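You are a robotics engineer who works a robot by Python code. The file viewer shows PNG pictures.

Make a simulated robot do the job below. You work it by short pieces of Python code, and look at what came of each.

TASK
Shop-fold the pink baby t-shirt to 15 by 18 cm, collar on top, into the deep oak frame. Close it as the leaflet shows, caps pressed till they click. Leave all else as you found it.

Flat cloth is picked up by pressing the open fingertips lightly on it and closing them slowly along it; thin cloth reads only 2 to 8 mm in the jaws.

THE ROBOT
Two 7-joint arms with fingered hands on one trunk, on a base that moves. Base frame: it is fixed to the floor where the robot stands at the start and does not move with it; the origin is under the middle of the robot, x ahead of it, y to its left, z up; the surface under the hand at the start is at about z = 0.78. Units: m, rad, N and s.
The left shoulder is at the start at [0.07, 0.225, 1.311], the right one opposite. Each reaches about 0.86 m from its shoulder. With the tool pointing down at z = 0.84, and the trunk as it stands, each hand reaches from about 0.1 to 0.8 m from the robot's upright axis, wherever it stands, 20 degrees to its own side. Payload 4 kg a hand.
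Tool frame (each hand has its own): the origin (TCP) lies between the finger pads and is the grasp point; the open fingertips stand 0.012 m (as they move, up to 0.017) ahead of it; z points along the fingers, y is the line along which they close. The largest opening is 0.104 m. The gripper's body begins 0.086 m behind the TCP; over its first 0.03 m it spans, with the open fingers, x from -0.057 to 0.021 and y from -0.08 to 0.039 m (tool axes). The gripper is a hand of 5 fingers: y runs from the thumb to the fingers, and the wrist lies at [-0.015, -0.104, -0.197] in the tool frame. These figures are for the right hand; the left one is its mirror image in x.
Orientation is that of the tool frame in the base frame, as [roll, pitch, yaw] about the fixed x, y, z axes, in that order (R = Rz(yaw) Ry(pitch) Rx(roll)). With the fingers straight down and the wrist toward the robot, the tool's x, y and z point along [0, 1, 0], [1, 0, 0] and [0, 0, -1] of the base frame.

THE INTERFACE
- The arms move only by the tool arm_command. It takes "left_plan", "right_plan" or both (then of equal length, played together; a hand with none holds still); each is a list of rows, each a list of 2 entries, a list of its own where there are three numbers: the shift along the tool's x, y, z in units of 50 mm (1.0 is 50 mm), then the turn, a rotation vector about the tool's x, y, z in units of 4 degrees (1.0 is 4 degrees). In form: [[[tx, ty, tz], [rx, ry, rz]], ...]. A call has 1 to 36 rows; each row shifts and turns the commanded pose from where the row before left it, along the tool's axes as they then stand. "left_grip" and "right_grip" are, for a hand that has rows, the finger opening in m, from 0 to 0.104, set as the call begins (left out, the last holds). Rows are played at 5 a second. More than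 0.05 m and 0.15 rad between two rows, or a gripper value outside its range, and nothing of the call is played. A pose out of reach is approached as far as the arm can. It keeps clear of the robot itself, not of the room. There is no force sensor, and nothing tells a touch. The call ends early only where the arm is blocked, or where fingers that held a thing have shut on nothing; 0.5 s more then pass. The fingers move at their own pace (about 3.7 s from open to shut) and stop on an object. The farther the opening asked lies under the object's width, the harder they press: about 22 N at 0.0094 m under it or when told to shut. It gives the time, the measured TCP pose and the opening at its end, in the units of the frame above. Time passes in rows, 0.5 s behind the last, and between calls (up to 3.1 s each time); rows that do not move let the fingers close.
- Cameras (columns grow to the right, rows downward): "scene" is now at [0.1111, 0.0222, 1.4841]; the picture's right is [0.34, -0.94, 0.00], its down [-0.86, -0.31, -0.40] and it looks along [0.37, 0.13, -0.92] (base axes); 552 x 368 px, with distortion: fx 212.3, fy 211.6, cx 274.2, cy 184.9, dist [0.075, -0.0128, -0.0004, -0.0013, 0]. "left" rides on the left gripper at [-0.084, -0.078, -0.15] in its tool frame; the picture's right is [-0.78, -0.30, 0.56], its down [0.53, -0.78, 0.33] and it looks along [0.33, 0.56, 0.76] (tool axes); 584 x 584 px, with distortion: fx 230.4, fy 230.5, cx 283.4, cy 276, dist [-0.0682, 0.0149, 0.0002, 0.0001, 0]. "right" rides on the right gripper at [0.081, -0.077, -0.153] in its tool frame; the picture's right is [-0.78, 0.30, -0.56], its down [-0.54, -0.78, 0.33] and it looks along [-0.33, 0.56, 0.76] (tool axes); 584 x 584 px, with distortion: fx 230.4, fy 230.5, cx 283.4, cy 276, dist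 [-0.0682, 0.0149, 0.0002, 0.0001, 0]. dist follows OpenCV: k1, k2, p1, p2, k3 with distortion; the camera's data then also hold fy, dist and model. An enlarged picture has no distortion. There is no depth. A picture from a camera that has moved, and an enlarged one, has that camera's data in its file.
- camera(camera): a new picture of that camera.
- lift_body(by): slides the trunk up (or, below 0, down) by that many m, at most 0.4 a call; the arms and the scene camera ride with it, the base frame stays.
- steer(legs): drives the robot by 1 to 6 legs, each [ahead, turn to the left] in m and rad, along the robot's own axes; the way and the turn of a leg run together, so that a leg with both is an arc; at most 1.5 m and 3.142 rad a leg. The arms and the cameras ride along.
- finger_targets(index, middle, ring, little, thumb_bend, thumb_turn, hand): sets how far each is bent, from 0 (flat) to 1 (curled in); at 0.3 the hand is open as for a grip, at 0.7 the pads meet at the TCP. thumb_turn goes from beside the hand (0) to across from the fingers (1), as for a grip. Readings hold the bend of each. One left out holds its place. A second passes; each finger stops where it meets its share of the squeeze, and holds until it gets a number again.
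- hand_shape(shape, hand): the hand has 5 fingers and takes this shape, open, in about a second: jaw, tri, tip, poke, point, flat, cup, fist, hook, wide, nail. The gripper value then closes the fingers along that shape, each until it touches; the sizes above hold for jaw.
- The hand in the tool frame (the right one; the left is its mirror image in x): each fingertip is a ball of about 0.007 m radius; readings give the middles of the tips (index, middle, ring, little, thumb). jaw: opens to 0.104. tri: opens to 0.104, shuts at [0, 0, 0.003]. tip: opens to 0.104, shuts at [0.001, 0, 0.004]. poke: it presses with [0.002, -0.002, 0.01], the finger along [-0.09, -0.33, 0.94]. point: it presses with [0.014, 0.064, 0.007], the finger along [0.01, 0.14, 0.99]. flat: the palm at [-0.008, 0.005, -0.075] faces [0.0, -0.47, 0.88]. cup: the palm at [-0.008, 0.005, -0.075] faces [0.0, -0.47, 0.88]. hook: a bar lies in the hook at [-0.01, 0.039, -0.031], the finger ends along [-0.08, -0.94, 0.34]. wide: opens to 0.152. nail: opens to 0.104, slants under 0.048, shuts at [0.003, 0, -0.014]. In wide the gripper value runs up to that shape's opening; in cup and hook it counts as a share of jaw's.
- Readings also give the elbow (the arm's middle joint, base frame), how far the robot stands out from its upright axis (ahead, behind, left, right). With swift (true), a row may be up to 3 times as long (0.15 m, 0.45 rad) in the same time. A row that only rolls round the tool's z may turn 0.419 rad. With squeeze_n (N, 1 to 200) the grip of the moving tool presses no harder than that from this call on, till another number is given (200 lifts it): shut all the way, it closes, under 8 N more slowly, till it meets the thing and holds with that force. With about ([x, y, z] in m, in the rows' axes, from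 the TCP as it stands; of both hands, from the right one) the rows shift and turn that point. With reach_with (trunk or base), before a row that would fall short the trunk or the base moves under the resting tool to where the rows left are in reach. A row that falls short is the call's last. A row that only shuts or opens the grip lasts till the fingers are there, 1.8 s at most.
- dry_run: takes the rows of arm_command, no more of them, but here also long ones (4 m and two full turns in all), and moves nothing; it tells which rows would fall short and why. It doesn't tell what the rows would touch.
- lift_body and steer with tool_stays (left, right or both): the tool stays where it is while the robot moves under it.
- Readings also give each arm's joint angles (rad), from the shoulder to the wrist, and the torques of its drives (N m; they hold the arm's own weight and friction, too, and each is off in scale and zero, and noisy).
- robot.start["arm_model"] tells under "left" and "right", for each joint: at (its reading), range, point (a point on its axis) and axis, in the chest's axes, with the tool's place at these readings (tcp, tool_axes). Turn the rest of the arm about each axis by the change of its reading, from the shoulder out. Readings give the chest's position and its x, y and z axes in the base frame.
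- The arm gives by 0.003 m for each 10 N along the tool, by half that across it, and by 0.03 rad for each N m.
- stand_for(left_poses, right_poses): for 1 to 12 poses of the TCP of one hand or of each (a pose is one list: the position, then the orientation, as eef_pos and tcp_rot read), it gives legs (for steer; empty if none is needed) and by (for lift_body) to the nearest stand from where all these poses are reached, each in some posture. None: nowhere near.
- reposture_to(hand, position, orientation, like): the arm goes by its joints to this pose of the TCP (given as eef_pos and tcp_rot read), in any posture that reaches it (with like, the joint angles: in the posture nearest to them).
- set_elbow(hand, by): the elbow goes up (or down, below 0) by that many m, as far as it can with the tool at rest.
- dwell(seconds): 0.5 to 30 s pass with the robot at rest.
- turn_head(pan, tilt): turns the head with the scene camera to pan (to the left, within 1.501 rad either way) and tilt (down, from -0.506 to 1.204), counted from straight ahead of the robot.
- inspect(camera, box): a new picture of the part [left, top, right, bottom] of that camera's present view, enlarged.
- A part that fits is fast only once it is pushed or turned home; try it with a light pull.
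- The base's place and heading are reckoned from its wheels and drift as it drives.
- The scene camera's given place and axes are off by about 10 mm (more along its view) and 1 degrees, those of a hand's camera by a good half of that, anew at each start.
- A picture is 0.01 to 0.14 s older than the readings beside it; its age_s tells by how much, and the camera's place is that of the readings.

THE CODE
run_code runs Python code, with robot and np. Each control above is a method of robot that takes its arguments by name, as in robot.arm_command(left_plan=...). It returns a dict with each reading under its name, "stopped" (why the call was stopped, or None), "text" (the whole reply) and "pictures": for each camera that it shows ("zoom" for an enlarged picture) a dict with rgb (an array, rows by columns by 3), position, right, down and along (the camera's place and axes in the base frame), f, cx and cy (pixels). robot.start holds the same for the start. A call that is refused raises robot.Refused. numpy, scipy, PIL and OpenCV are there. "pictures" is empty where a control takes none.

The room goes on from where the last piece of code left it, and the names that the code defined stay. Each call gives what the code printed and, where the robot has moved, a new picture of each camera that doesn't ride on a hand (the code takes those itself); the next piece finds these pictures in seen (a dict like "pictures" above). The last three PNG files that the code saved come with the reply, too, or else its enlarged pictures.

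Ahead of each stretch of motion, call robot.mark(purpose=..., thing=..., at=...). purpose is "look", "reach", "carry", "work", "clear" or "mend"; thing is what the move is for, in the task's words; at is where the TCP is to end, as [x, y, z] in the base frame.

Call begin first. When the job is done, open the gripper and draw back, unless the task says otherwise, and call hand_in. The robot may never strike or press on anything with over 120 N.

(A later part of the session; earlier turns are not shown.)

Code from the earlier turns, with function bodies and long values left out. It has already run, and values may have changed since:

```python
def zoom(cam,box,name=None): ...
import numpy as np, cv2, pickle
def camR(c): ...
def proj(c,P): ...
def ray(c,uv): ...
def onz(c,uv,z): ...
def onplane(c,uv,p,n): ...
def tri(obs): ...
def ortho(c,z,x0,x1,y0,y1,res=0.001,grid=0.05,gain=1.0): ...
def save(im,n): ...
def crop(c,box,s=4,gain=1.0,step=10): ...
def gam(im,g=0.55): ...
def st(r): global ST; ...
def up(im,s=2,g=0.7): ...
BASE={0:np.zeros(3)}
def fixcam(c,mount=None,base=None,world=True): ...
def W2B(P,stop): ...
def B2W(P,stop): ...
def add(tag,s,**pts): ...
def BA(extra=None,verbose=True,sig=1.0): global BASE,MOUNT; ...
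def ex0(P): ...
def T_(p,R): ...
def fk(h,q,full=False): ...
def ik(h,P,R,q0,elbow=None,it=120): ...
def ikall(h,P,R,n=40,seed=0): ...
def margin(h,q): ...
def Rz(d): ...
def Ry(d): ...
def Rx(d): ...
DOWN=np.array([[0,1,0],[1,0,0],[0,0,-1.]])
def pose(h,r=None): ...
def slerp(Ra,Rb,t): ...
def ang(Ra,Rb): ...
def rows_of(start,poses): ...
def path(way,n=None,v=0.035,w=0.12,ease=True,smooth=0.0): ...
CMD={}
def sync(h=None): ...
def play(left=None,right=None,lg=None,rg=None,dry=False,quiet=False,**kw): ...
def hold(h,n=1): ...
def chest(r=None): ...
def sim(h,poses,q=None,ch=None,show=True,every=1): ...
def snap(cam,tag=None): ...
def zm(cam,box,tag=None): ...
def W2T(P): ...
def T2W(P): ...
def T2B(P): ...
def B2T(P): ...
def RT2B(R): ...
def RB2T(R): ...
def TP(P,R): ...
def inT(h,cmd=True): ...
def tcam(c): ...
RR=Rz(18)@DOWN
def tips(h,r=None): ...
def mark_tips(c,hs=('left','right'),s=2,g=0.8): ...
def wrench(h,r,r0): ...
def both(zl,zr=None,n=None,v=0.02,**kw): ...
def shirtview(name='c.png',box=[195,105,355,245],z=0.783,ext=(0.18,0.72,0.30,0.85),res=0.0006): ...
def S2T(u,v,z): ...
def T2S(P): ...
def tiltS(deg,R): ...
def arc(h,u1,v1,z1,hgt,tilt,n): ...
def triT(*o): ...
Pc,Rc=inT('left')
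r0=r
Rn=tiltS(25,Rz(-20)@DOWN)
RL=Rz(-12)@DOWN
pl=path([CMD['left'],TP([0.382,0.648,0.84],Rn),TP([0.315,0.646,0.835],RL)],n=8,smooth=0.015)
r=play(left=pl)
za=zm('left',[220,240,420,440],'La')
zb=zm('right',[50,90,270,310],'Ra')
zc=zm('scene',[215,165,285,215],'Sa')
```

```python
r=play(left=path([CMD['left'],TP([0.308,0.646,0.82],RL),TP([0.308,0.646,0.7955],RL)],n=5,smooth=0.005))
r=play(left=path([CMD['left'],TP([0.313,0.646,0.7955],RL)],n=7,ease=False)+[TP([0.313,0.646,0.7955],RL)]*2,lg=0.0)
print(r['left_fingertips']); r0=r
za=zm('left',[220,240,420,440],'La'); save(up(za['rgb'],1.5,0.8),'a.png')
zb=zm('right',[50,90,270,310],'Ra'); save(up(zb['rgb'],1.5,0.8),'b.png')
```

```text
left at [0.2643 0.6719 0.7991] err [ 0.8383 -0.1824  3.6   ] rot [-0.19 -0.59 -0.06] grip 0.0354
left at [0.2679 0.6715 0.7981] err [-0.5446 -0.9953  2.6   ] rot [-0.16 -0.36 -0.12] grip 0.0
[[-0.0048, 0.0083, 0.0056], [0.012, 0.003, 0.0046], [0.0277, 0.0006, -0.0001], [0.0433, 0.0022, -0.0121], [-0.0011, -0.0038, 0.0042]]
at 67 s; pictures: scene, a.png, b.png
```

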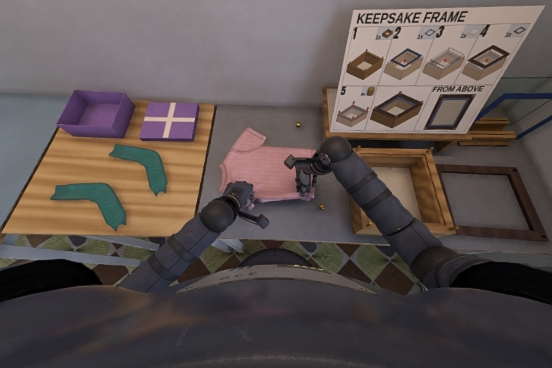

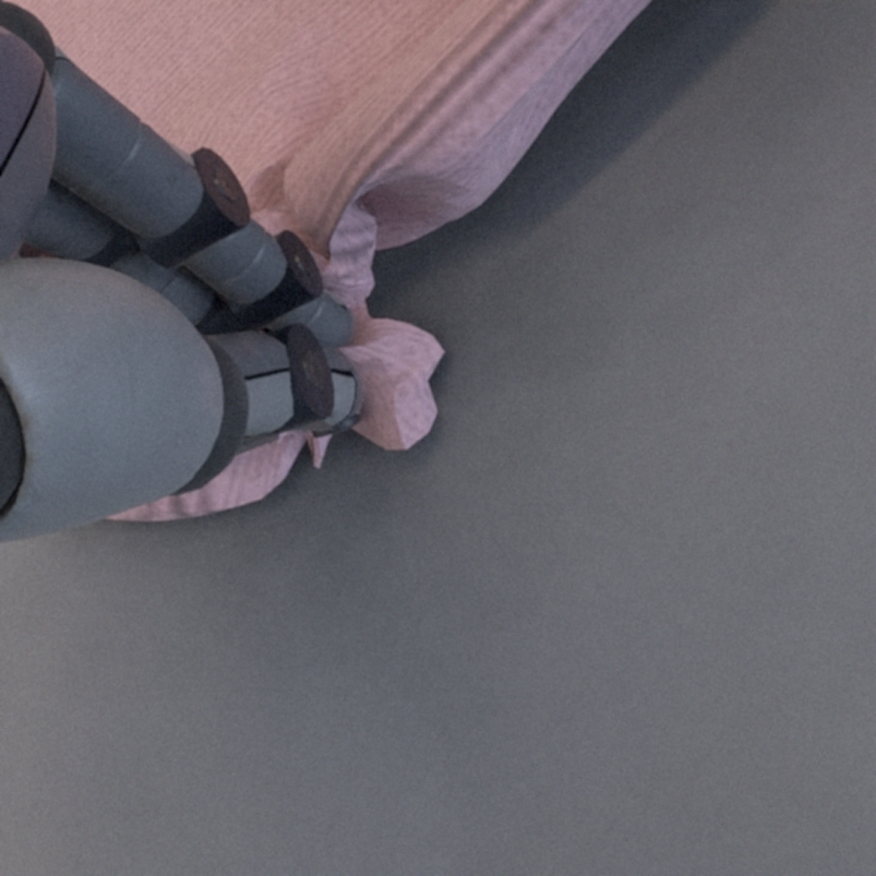

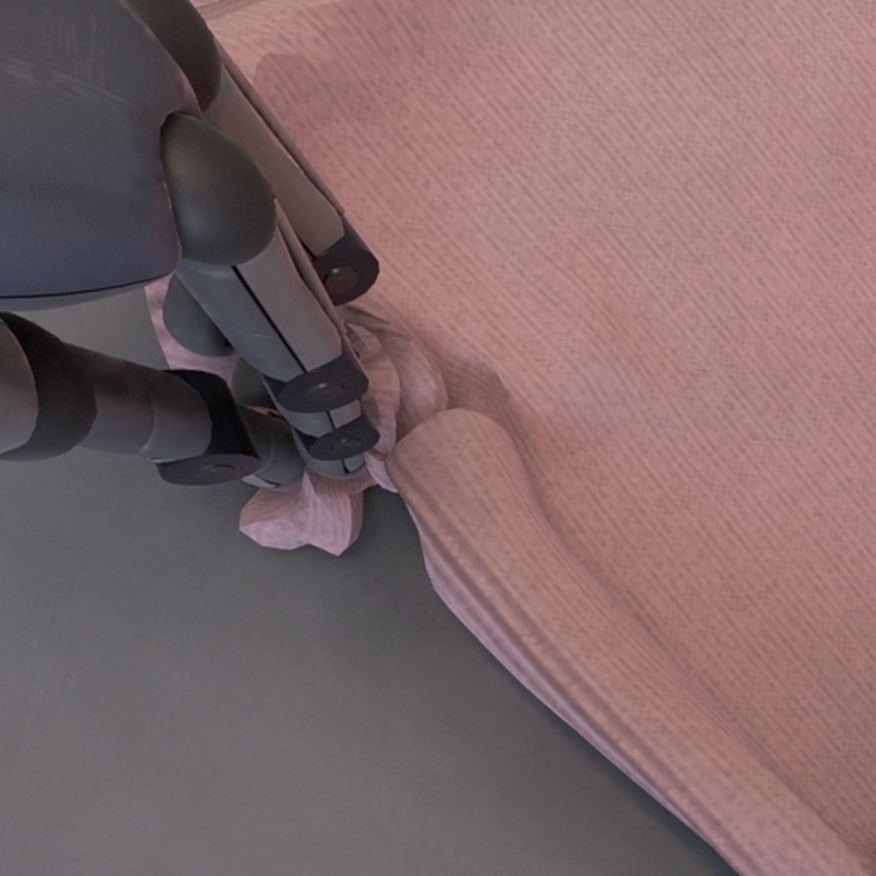

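```python
r=play(left=path([CMD['left'],TP([0.311,0.646,0.803],RL)],n=1)); r0=r
r=play(left=path([CMD['left'],TP([0.305,0.646,0.812],RL)],n=2)); print(wrench('left',r,r0),r['left_fingertips'])
za=zm('left',[220,240,420,440],'La'); save(up(za['rgb'],1.5,0.8),'a.png')
zb=zm('right',[50,90,270,310],'Ra'); save(up(zb['rgb'],1.5,0.8),'b.png')
```

```text
left at [0.2665 0.672  0.8031] err [ 0.0486 -0.3301  0.1   ] rot [-0.03 -0.2  -0.06] grip 0.0
left at [0.2602 0.6723 0.8101] err [-0.2719  0.4653 -1.9   ] rot [-0.01 -0.09 -0.06] grip 0.0
[ 0.5085  0.2981 -4.361 ] [[-0.0048, 0.0087, 0.0054], [0.012, 0.003, 0.0046], [0.0277, 0.0006, -0.0001], [0.0433, 0.0022, -0.0121], [-0.0007, -0.0026, 0.0049]]
at 69 s; pictures: scene, a.png, b.png
```

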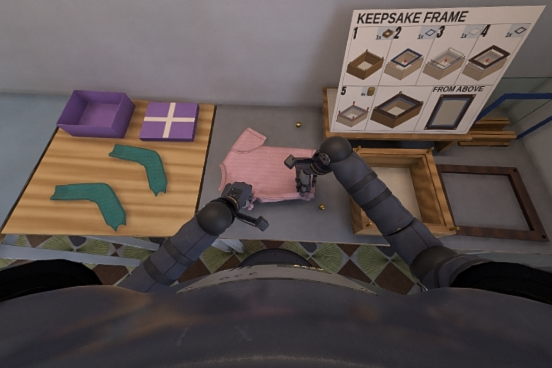

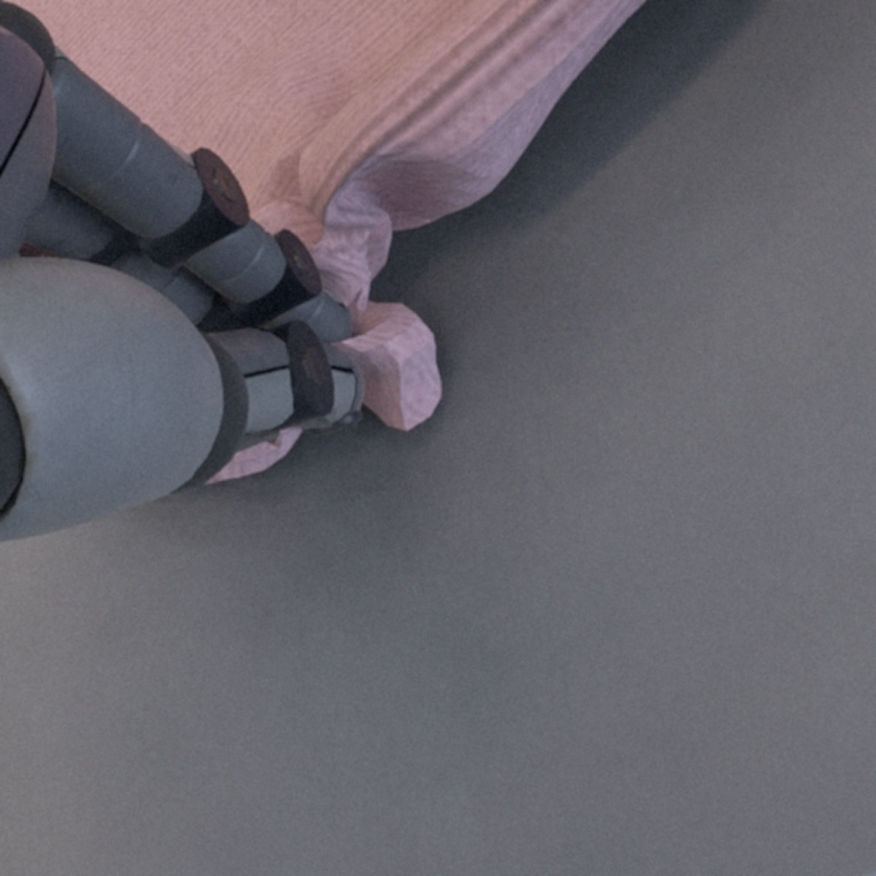

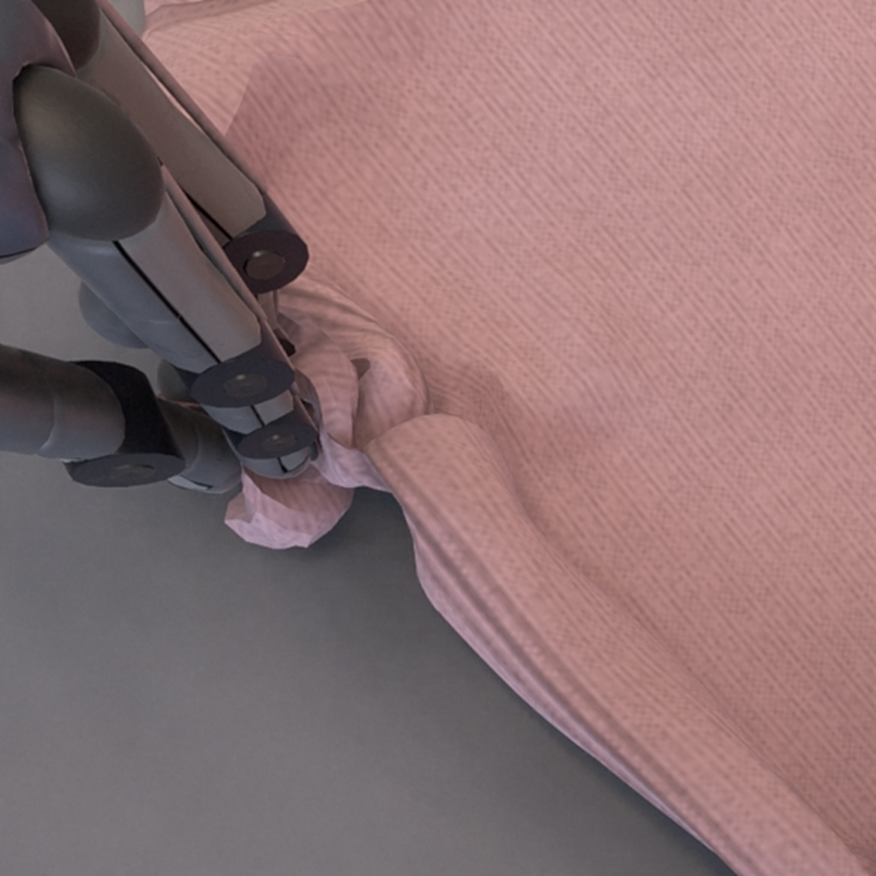

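```python
robot.mark(purpose='mend',thing='pink baby t-shirt, slide the snagged tip off the table edge',at=list(T2B([0.17,0.65,0.802])))
r=play(left=path([CMD['left'],TP([0.292,0.647,0.803],RL),TP([0.268,0.648,0.802],RL)],n=7,ease=False,smooth=0.005)); print(wrench('left',r,r0),r['left_fingertips'])
za=zm('left',[220,240,420,440],'La'); save(up(za['rgb'],1.5,0.8),'a.png')
zb=zm('right',[20,90,240,310],'Ra'); save(up(zb['rgb'],1.5,0.8),'b.png')
```

```text
left at [0.2297 0.6721 0.8018] err [ 6.2669  1.3271 -0.2   ] rot [ 0.15 -0.63 -0.06] grip 0.0
[14.9738 -1.0216 -7.4637] [[-0.0059, 0.0136, 0.0066], [0.0124, 0.0039, 0.0057], [0.0277, 0.0006, -0.0001], [0.0433, 0.0022, -0.0121], [-0.0021, 0.0011, 0.0036]]
at 72 s; pictures: scene, a.png, b.png
```

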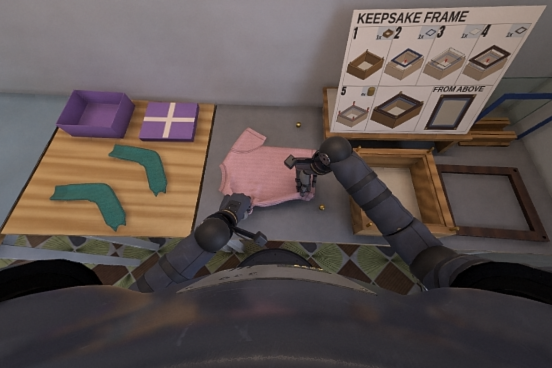

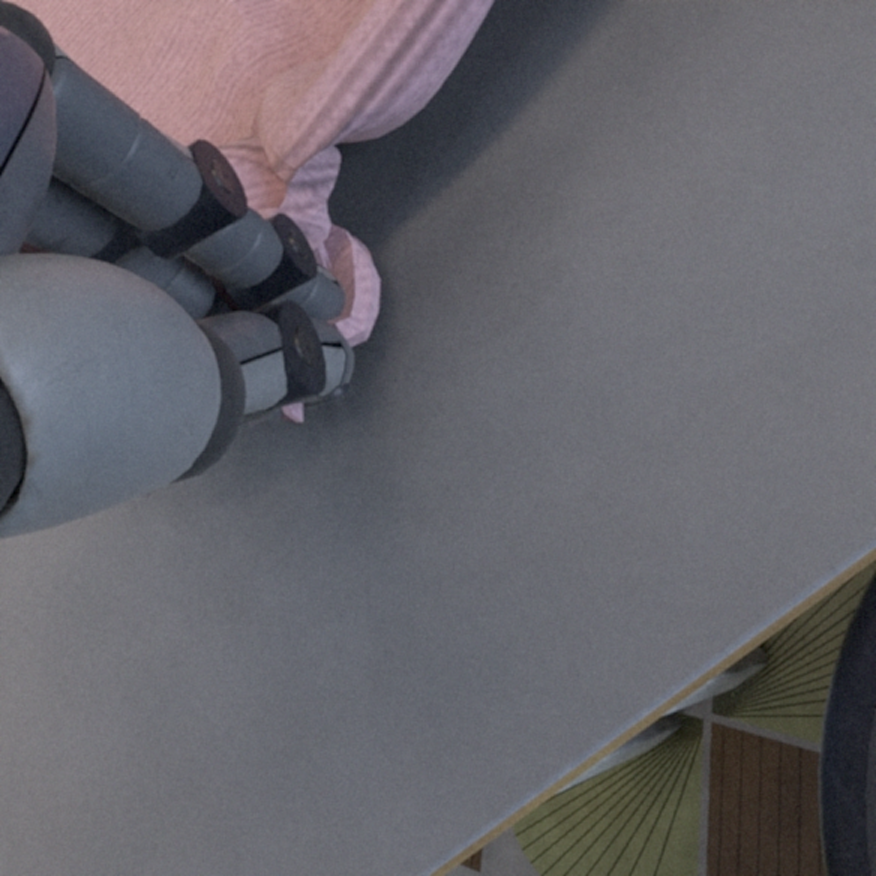

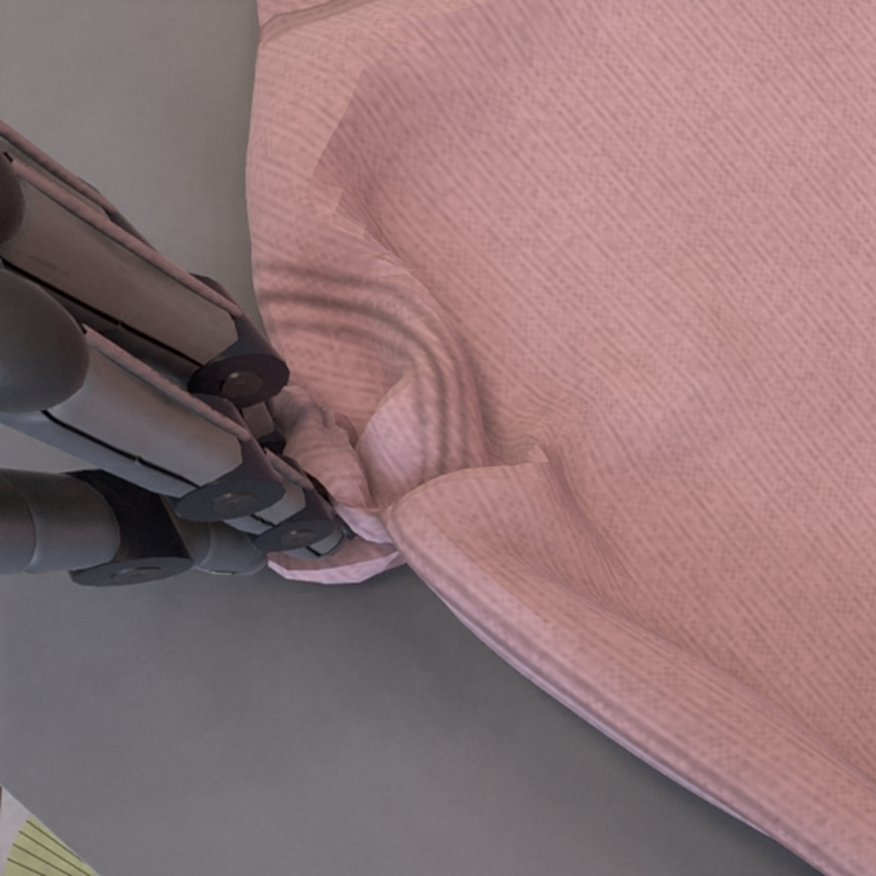

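```python
for X in (0.254,0.240):
    r=play(left=path([CMD['left'],TP([X,0.649,0.802],RL)],n=3,ease=False)); F=wrench('left',r,r0); print(X,F,r['left_fingertips'][0],r['left_fingertips'][4])
    if F[0]>28 or F[0]<6: break
za=zm('left',[220,240,420,440],'La'); save(up(za['rgb'],1.5,0.8),'a.png')
zb=zm('right',[20,90,240,310],'Ra'); save(up(zb['rgb'],1.5,0.8),'b.png')
```

```text
left at [0.2161 0.6717 0.8014] err [ 6.7017  1.0865 -0.6   ] rot [ 0.04 -0.62  0.06] grip 0.0
0.254 [17.3682 -1.7467 -9.0865] [-0.0055, 0.0162, 0.0071] [-0.0015, 0.003, 0.0021]
left at [0.2027 0.6706 0.8013] err [ 7.2538  1.1424 -0.7   ] rot [ 0.15 -0.63 -0.06] grip 0.0
0.24 [18.4993 -1.5679 -9.4099] [-0.0055, 0.0162, 0.0071] [-0.0025, 0.004, 0.0017]
at 75 s; pictures: scene, a.png, b.png
```

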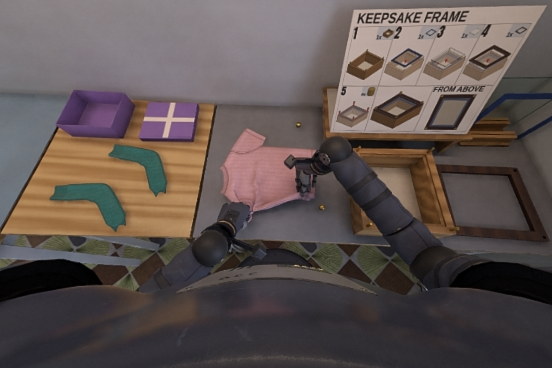

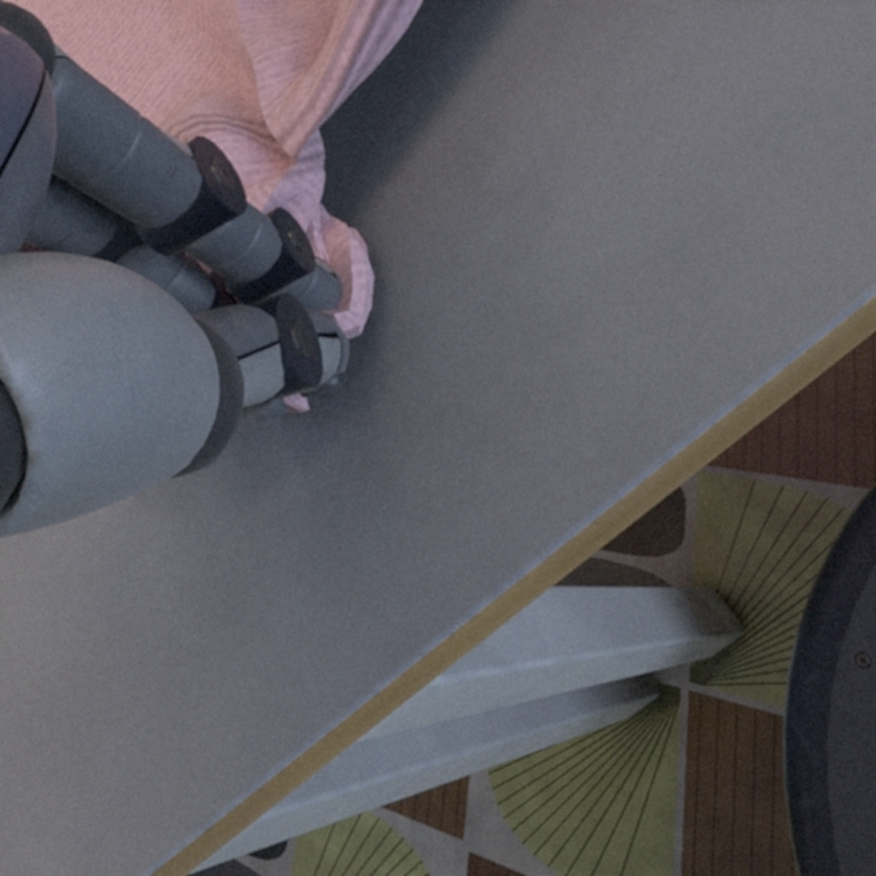

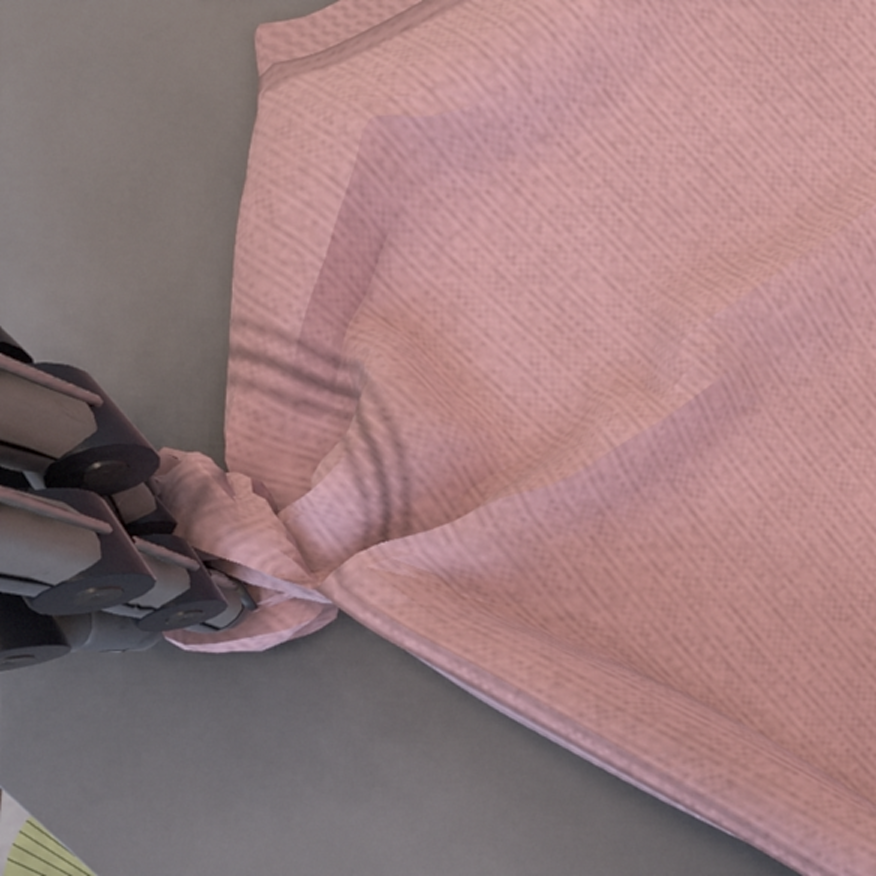

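```python
RLt=Ry(22)@Rz(-20)@DOWN
Pr,Rr=inT('right'); print(Pr)
Rr2=slerp(Rr,RR,0.6)
pl=path([CMD['left'],TP([0.19,0.652,0.804],RLt)],n=10,ease=False)
pr=path([CMD['right'],TP([0.30,0.474,0.811],Rr2)],n=10,ease=False)
pl2=path([pl[-1],TP([0.145,0.653,0.804],RLt)],n=9,ease=False)
pr2=path([pr[-1],TP([0.265,0.476,0.808],Rr2)],n=9,ease=False)
sim('left',pl+pl2,every=6)
rr=play(left=pl+pl2,right=pr+pr2,dry=True)
if 'every row' in rr['text']:
    r=play(left=pl,right=pr); print(wrench('left',r,r0),r['left_fingertips'])
    za=zm('left',[220,200,440,420],'La'); save(up(za['rgb'],1.5,0.8),'a.png')
    zb=zm('right',[20,90,300,370],'Ra'); save(up(zb['rgb'],1.5,0.8),'b.png')
    c=shirtview(ext=(0.13,0.67,0.30,0.85))
```

```text
[0.3506 0.4706 0.8215]
0 e0.000 [-0.44  0.45 -0.67  2.17 -0.29 -1.03  0.63] elb [-0.146  0.892  1.03 ] wr [0.097 0.7   1.003]
6 e0.000 [-0.36  0.5  -0.67  2.2   0.02 -1.22  0.53] elb [-0.121  0.911  1.029] wr [0.117 0.712 1.019]
12 e0.000 [-0.36  0.53 -0.68  2.22  0.13 -1.29  0.5 ] elb [-0.122  0.918  1.032] wr [0.114 0.716 1.022]
18 e0.000 [-0.45  0.56 -0.7   2.26  0.06 -1.25  0.53] elb [-0.145  0.923  1.045] wr [0.084 0.714 1.022]
every row is in reach
left fingertips at the last pose, as now bent (base frame): [[0.111, 0.656, 0.793], [0.105, 0.676, 0.796], [0.107, 0.692, 0.801], [0.117, 0.707, 0.809], [0.103, 0.662, 0.801]]
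right fingertips at the last pose, as now bent (base frame): [[0.234, 0.506, 0.804], [0.241, 0.489, 0.803], [0.243, 0.474, 0.805], [0.255, 0.46, 0.816], [0.224, 0.495, 0.806]]
left at [0.1542 0.6693 0.8054] err [8.8308 0.981  1.4   ] rot [ 0.02 -1.25  0.38] grip 0.0
right at [0.2698 0.4998 0.811 ] err [ 0.1094 -0.2092  0.    ] rot [ 0.05  0.25 -0.17] grip 0.0
[16.9865 -1.8982 -3.7295] [[-0.0037, 0.0172, 0.0066], [0.0124, 0.0039, 0.0057], [0.0277, 0.0006, -0.0001], [0.0433, 0.0022, -0.0121], [-0.0015, 0.0055, 0.0024]]
at 78 s; pictures: scene, a.png, b.png, c.png
```

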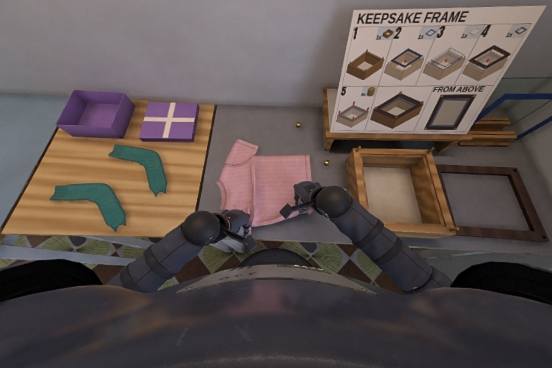

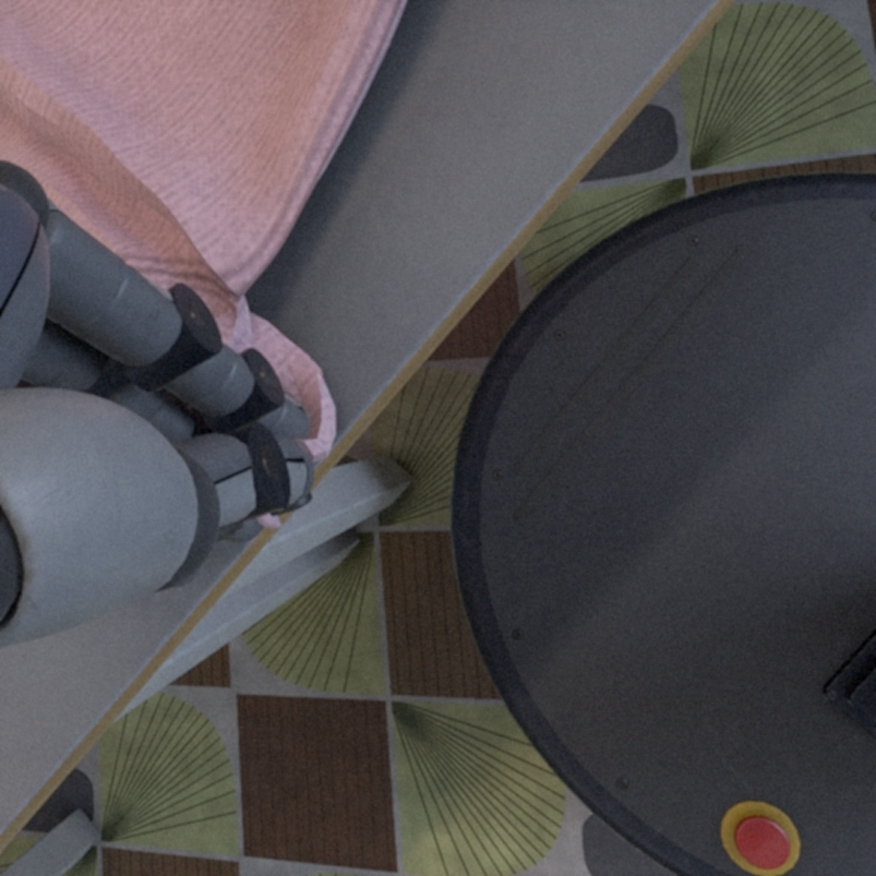

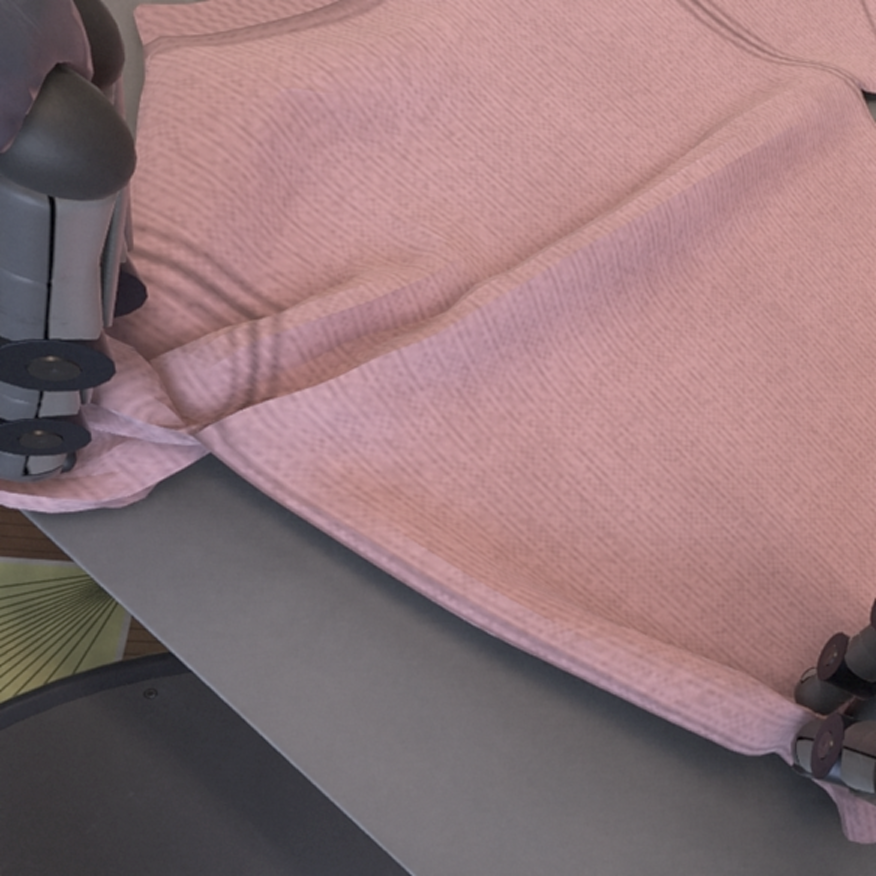

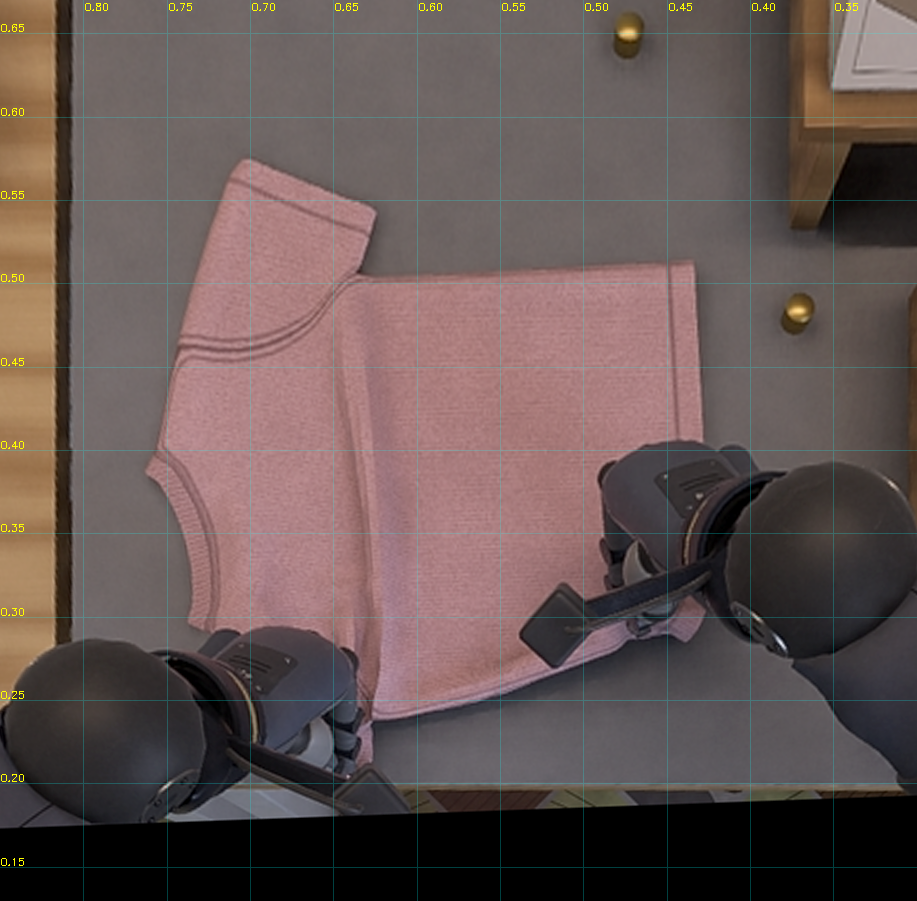

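```python
for X,Y,Xr in ((0.165,0.662,0.278),(0.150,0.668,0.265),(0.137,0.672,0.255)):
    r=play(left=path([CMD['left'],TP([X,Y,0.803],RLt)],n=4,ease=False),right=path([CMD['right'],TP([Xr,0.475,0.81],Rr2)],n=4,ease=False)); F=wrench('left',r,r0); print(X,F,r['left_fingertips'][0],r['left_fingertips'][4])
    if F[0]>28 or F[0]<6: break
za=zm('left',[220,200,440,420],'La'); save(up(za['rgb'],1.5,0.8),'a.png')
zb=zm('right',[20,90,300,370],'Ra'); save(up(zb['rgb'],1.5,0.8),'b.png')
c=shirtview(ext=(0.13,0.67,0.30,0.85))
```

```text
left at [0.1291 0.6754 0.8045] err [ 9.4711 -0.8206  1.5   ] rot [-0.12 -1.33  0.23] grip 0.0
right at [0.2477 0.4989 0.8099] err [ 0.0169 -0.2893 -0.1   ] rot [ 0.05  0.25 -0.17] grip 0.0
0.165 [19.3389 -6.7331 -4.6213] [-0.0051, 0.0168, 0.0067] [-0.0015, 0.0055, 0.0024]
left at [0.1028 0.681  0.8035] err [-1.3847  0.0384  0.5   ] rot [ 0.11 -0.16  0.02] grip 0.0
right at [0.2333 0.4978 0.8104] err [-1.4275 -0.3159  0.4   ] rot [-0.01  0.1  -0.18] grip 0.0
0.15 [ 4.1649 -2.2623 -1.0988] [-0.0081, 0.0118, 0.0065] [0.0003, 0.0081, 0.0004]
at 81 s; pictures: scene, a.png, b.png, c.png
```

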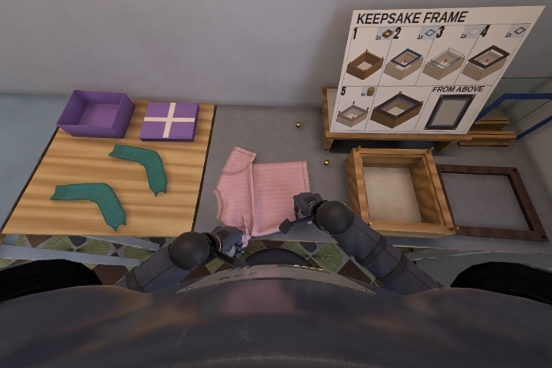

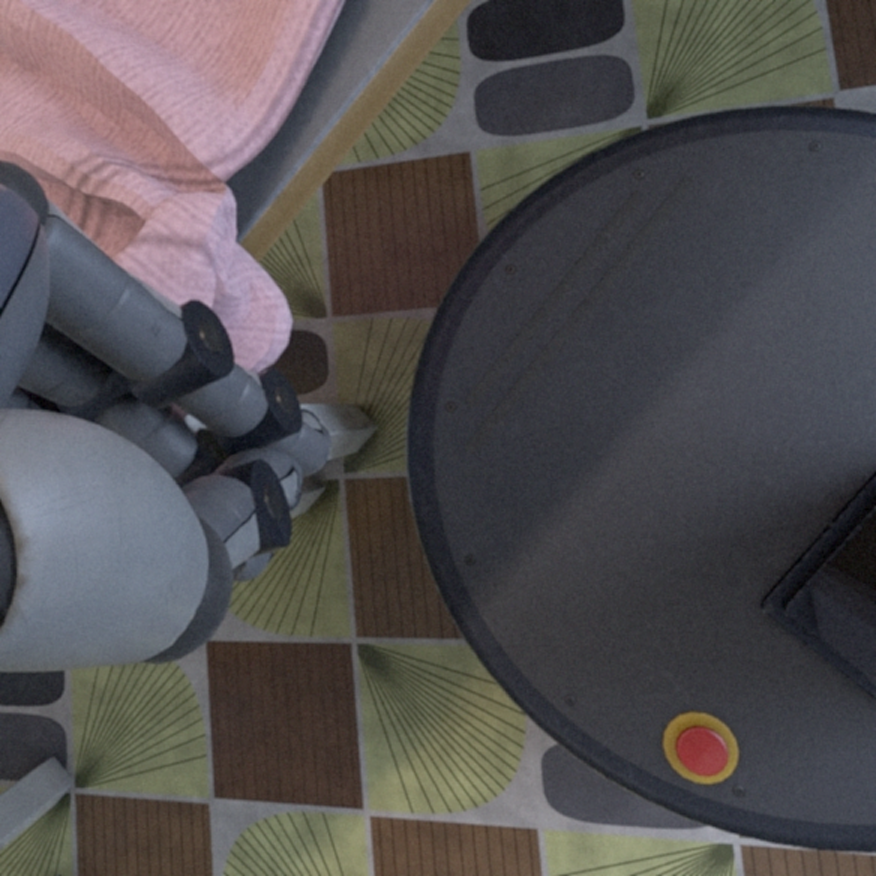

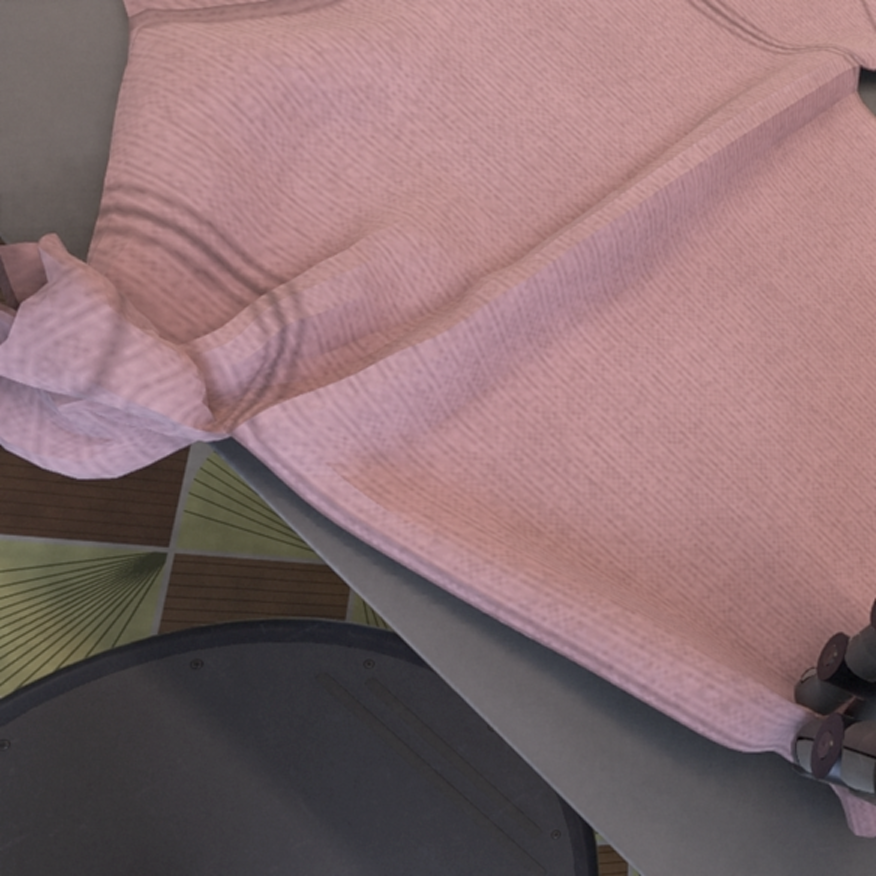

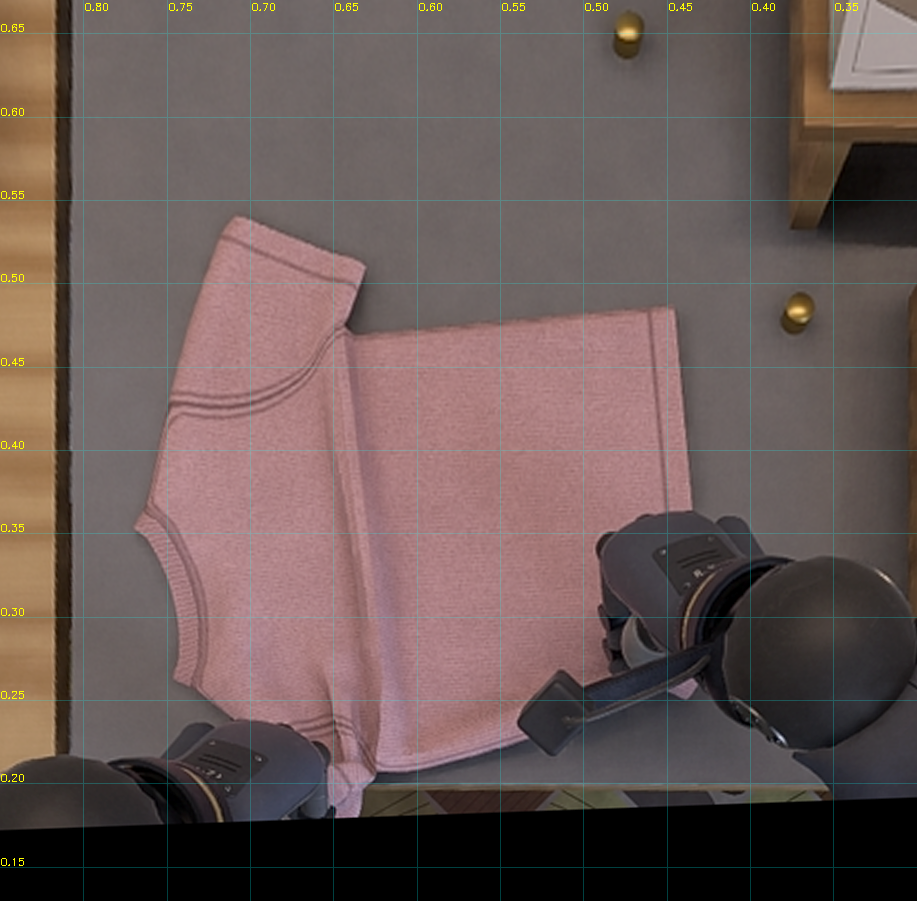

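```python
za=zm('left',[200,215,320,335],'La'); save(up(za['rgb'],1.5,0.7),'a.png')
zb=zm('right',[0,130,150,280],'Ra'); save(up(zb['rgb'],1.5,0.7),'b.png')
zc=zm('scene',[215,215,275,260],'Sa'); save(up(zc['rgb'],2,0.7),'c.png')
print(B2T(tips('left')),B2T(za['position']))
```

```text
[[0.1539 0.6565 0.7944]
 [0.1464 0.6795 0.8048]
 [0.1596 0.6937 0.7989]
 [0.1697 0.7058 0.8077]
 [0.1556 0.6657 0.8003]] [0.1109 0.6158 0.9808]
at 81 s; pictures: a.png, b.png, c.png
```

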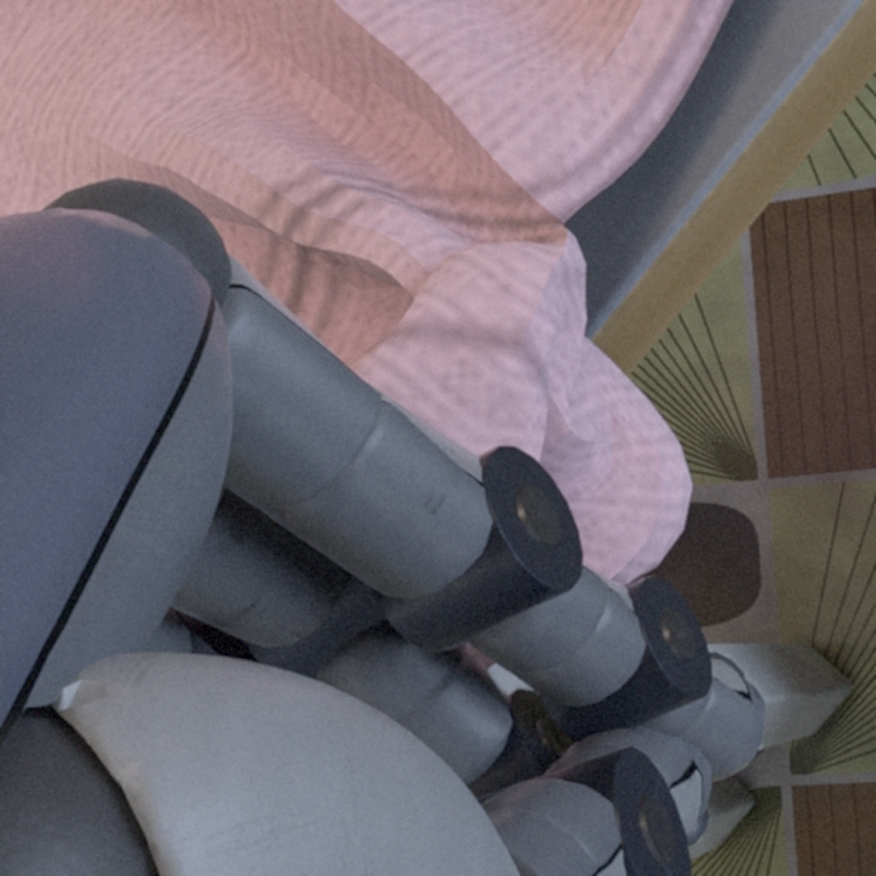

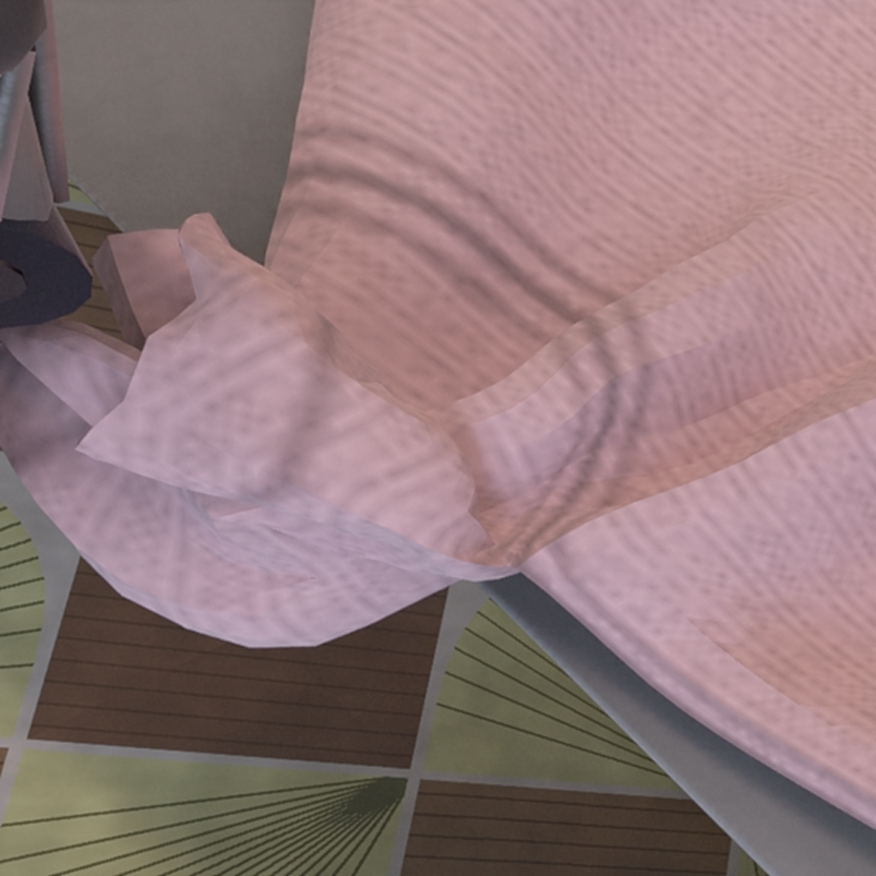

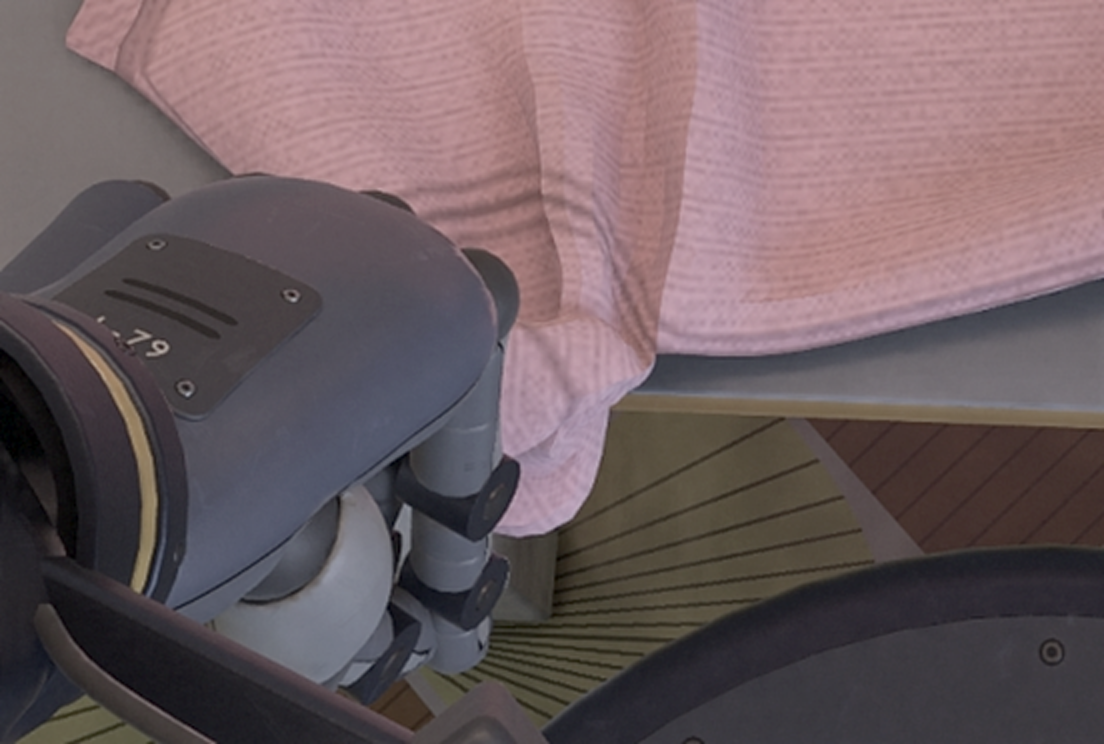

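```python
for n,a,b,c_ in (('cuffcorner',None,(78,448),None),('pit',(567,225),(520,570),(657,352))):
    if a: print(n,triT(('La',1.5,a),('Ra',1.5,b),('Sa',2,c_)))
robot.mark(purpose='mend',thing='pink baby t-shirt, room to grip the snagged cuff',at=list(CMD['left'][0]))
r=st(robot.steer(legs=[[-0.10,0]],tool_stays='both')); print(r['stopped'],r['robot x, y, heading'])
for h in('left','right'): print(pose(h)[0]-CMD[h][0],r[h+'_elbow'])
sync()
STOP=2; BASE[2]=BASE[1].copy()
z=zm('scene',[290,85,490,225],'S5box'); save(up(z['rgb'],2,0.75),'a.png')
z=zm('scene',[200,110,350,235],'S5shirt'); save(up(z['rgb'],2,0.75),'b.png')
```

```text
pit (array([0.2046, 0.6229, 0.7952]), [0.0003, 0.0001, 0.0004])
None [-0.1606, 0.5269, 0.113]
[-0.0003  0.0008  0.0006] [-0.165, 0.912, 1.02]
[ 0.0002  0.0009 -0.0001] [-0.024, 0.218, 0.998]
at 85 s; pictures: scene, a.png, b.png
```

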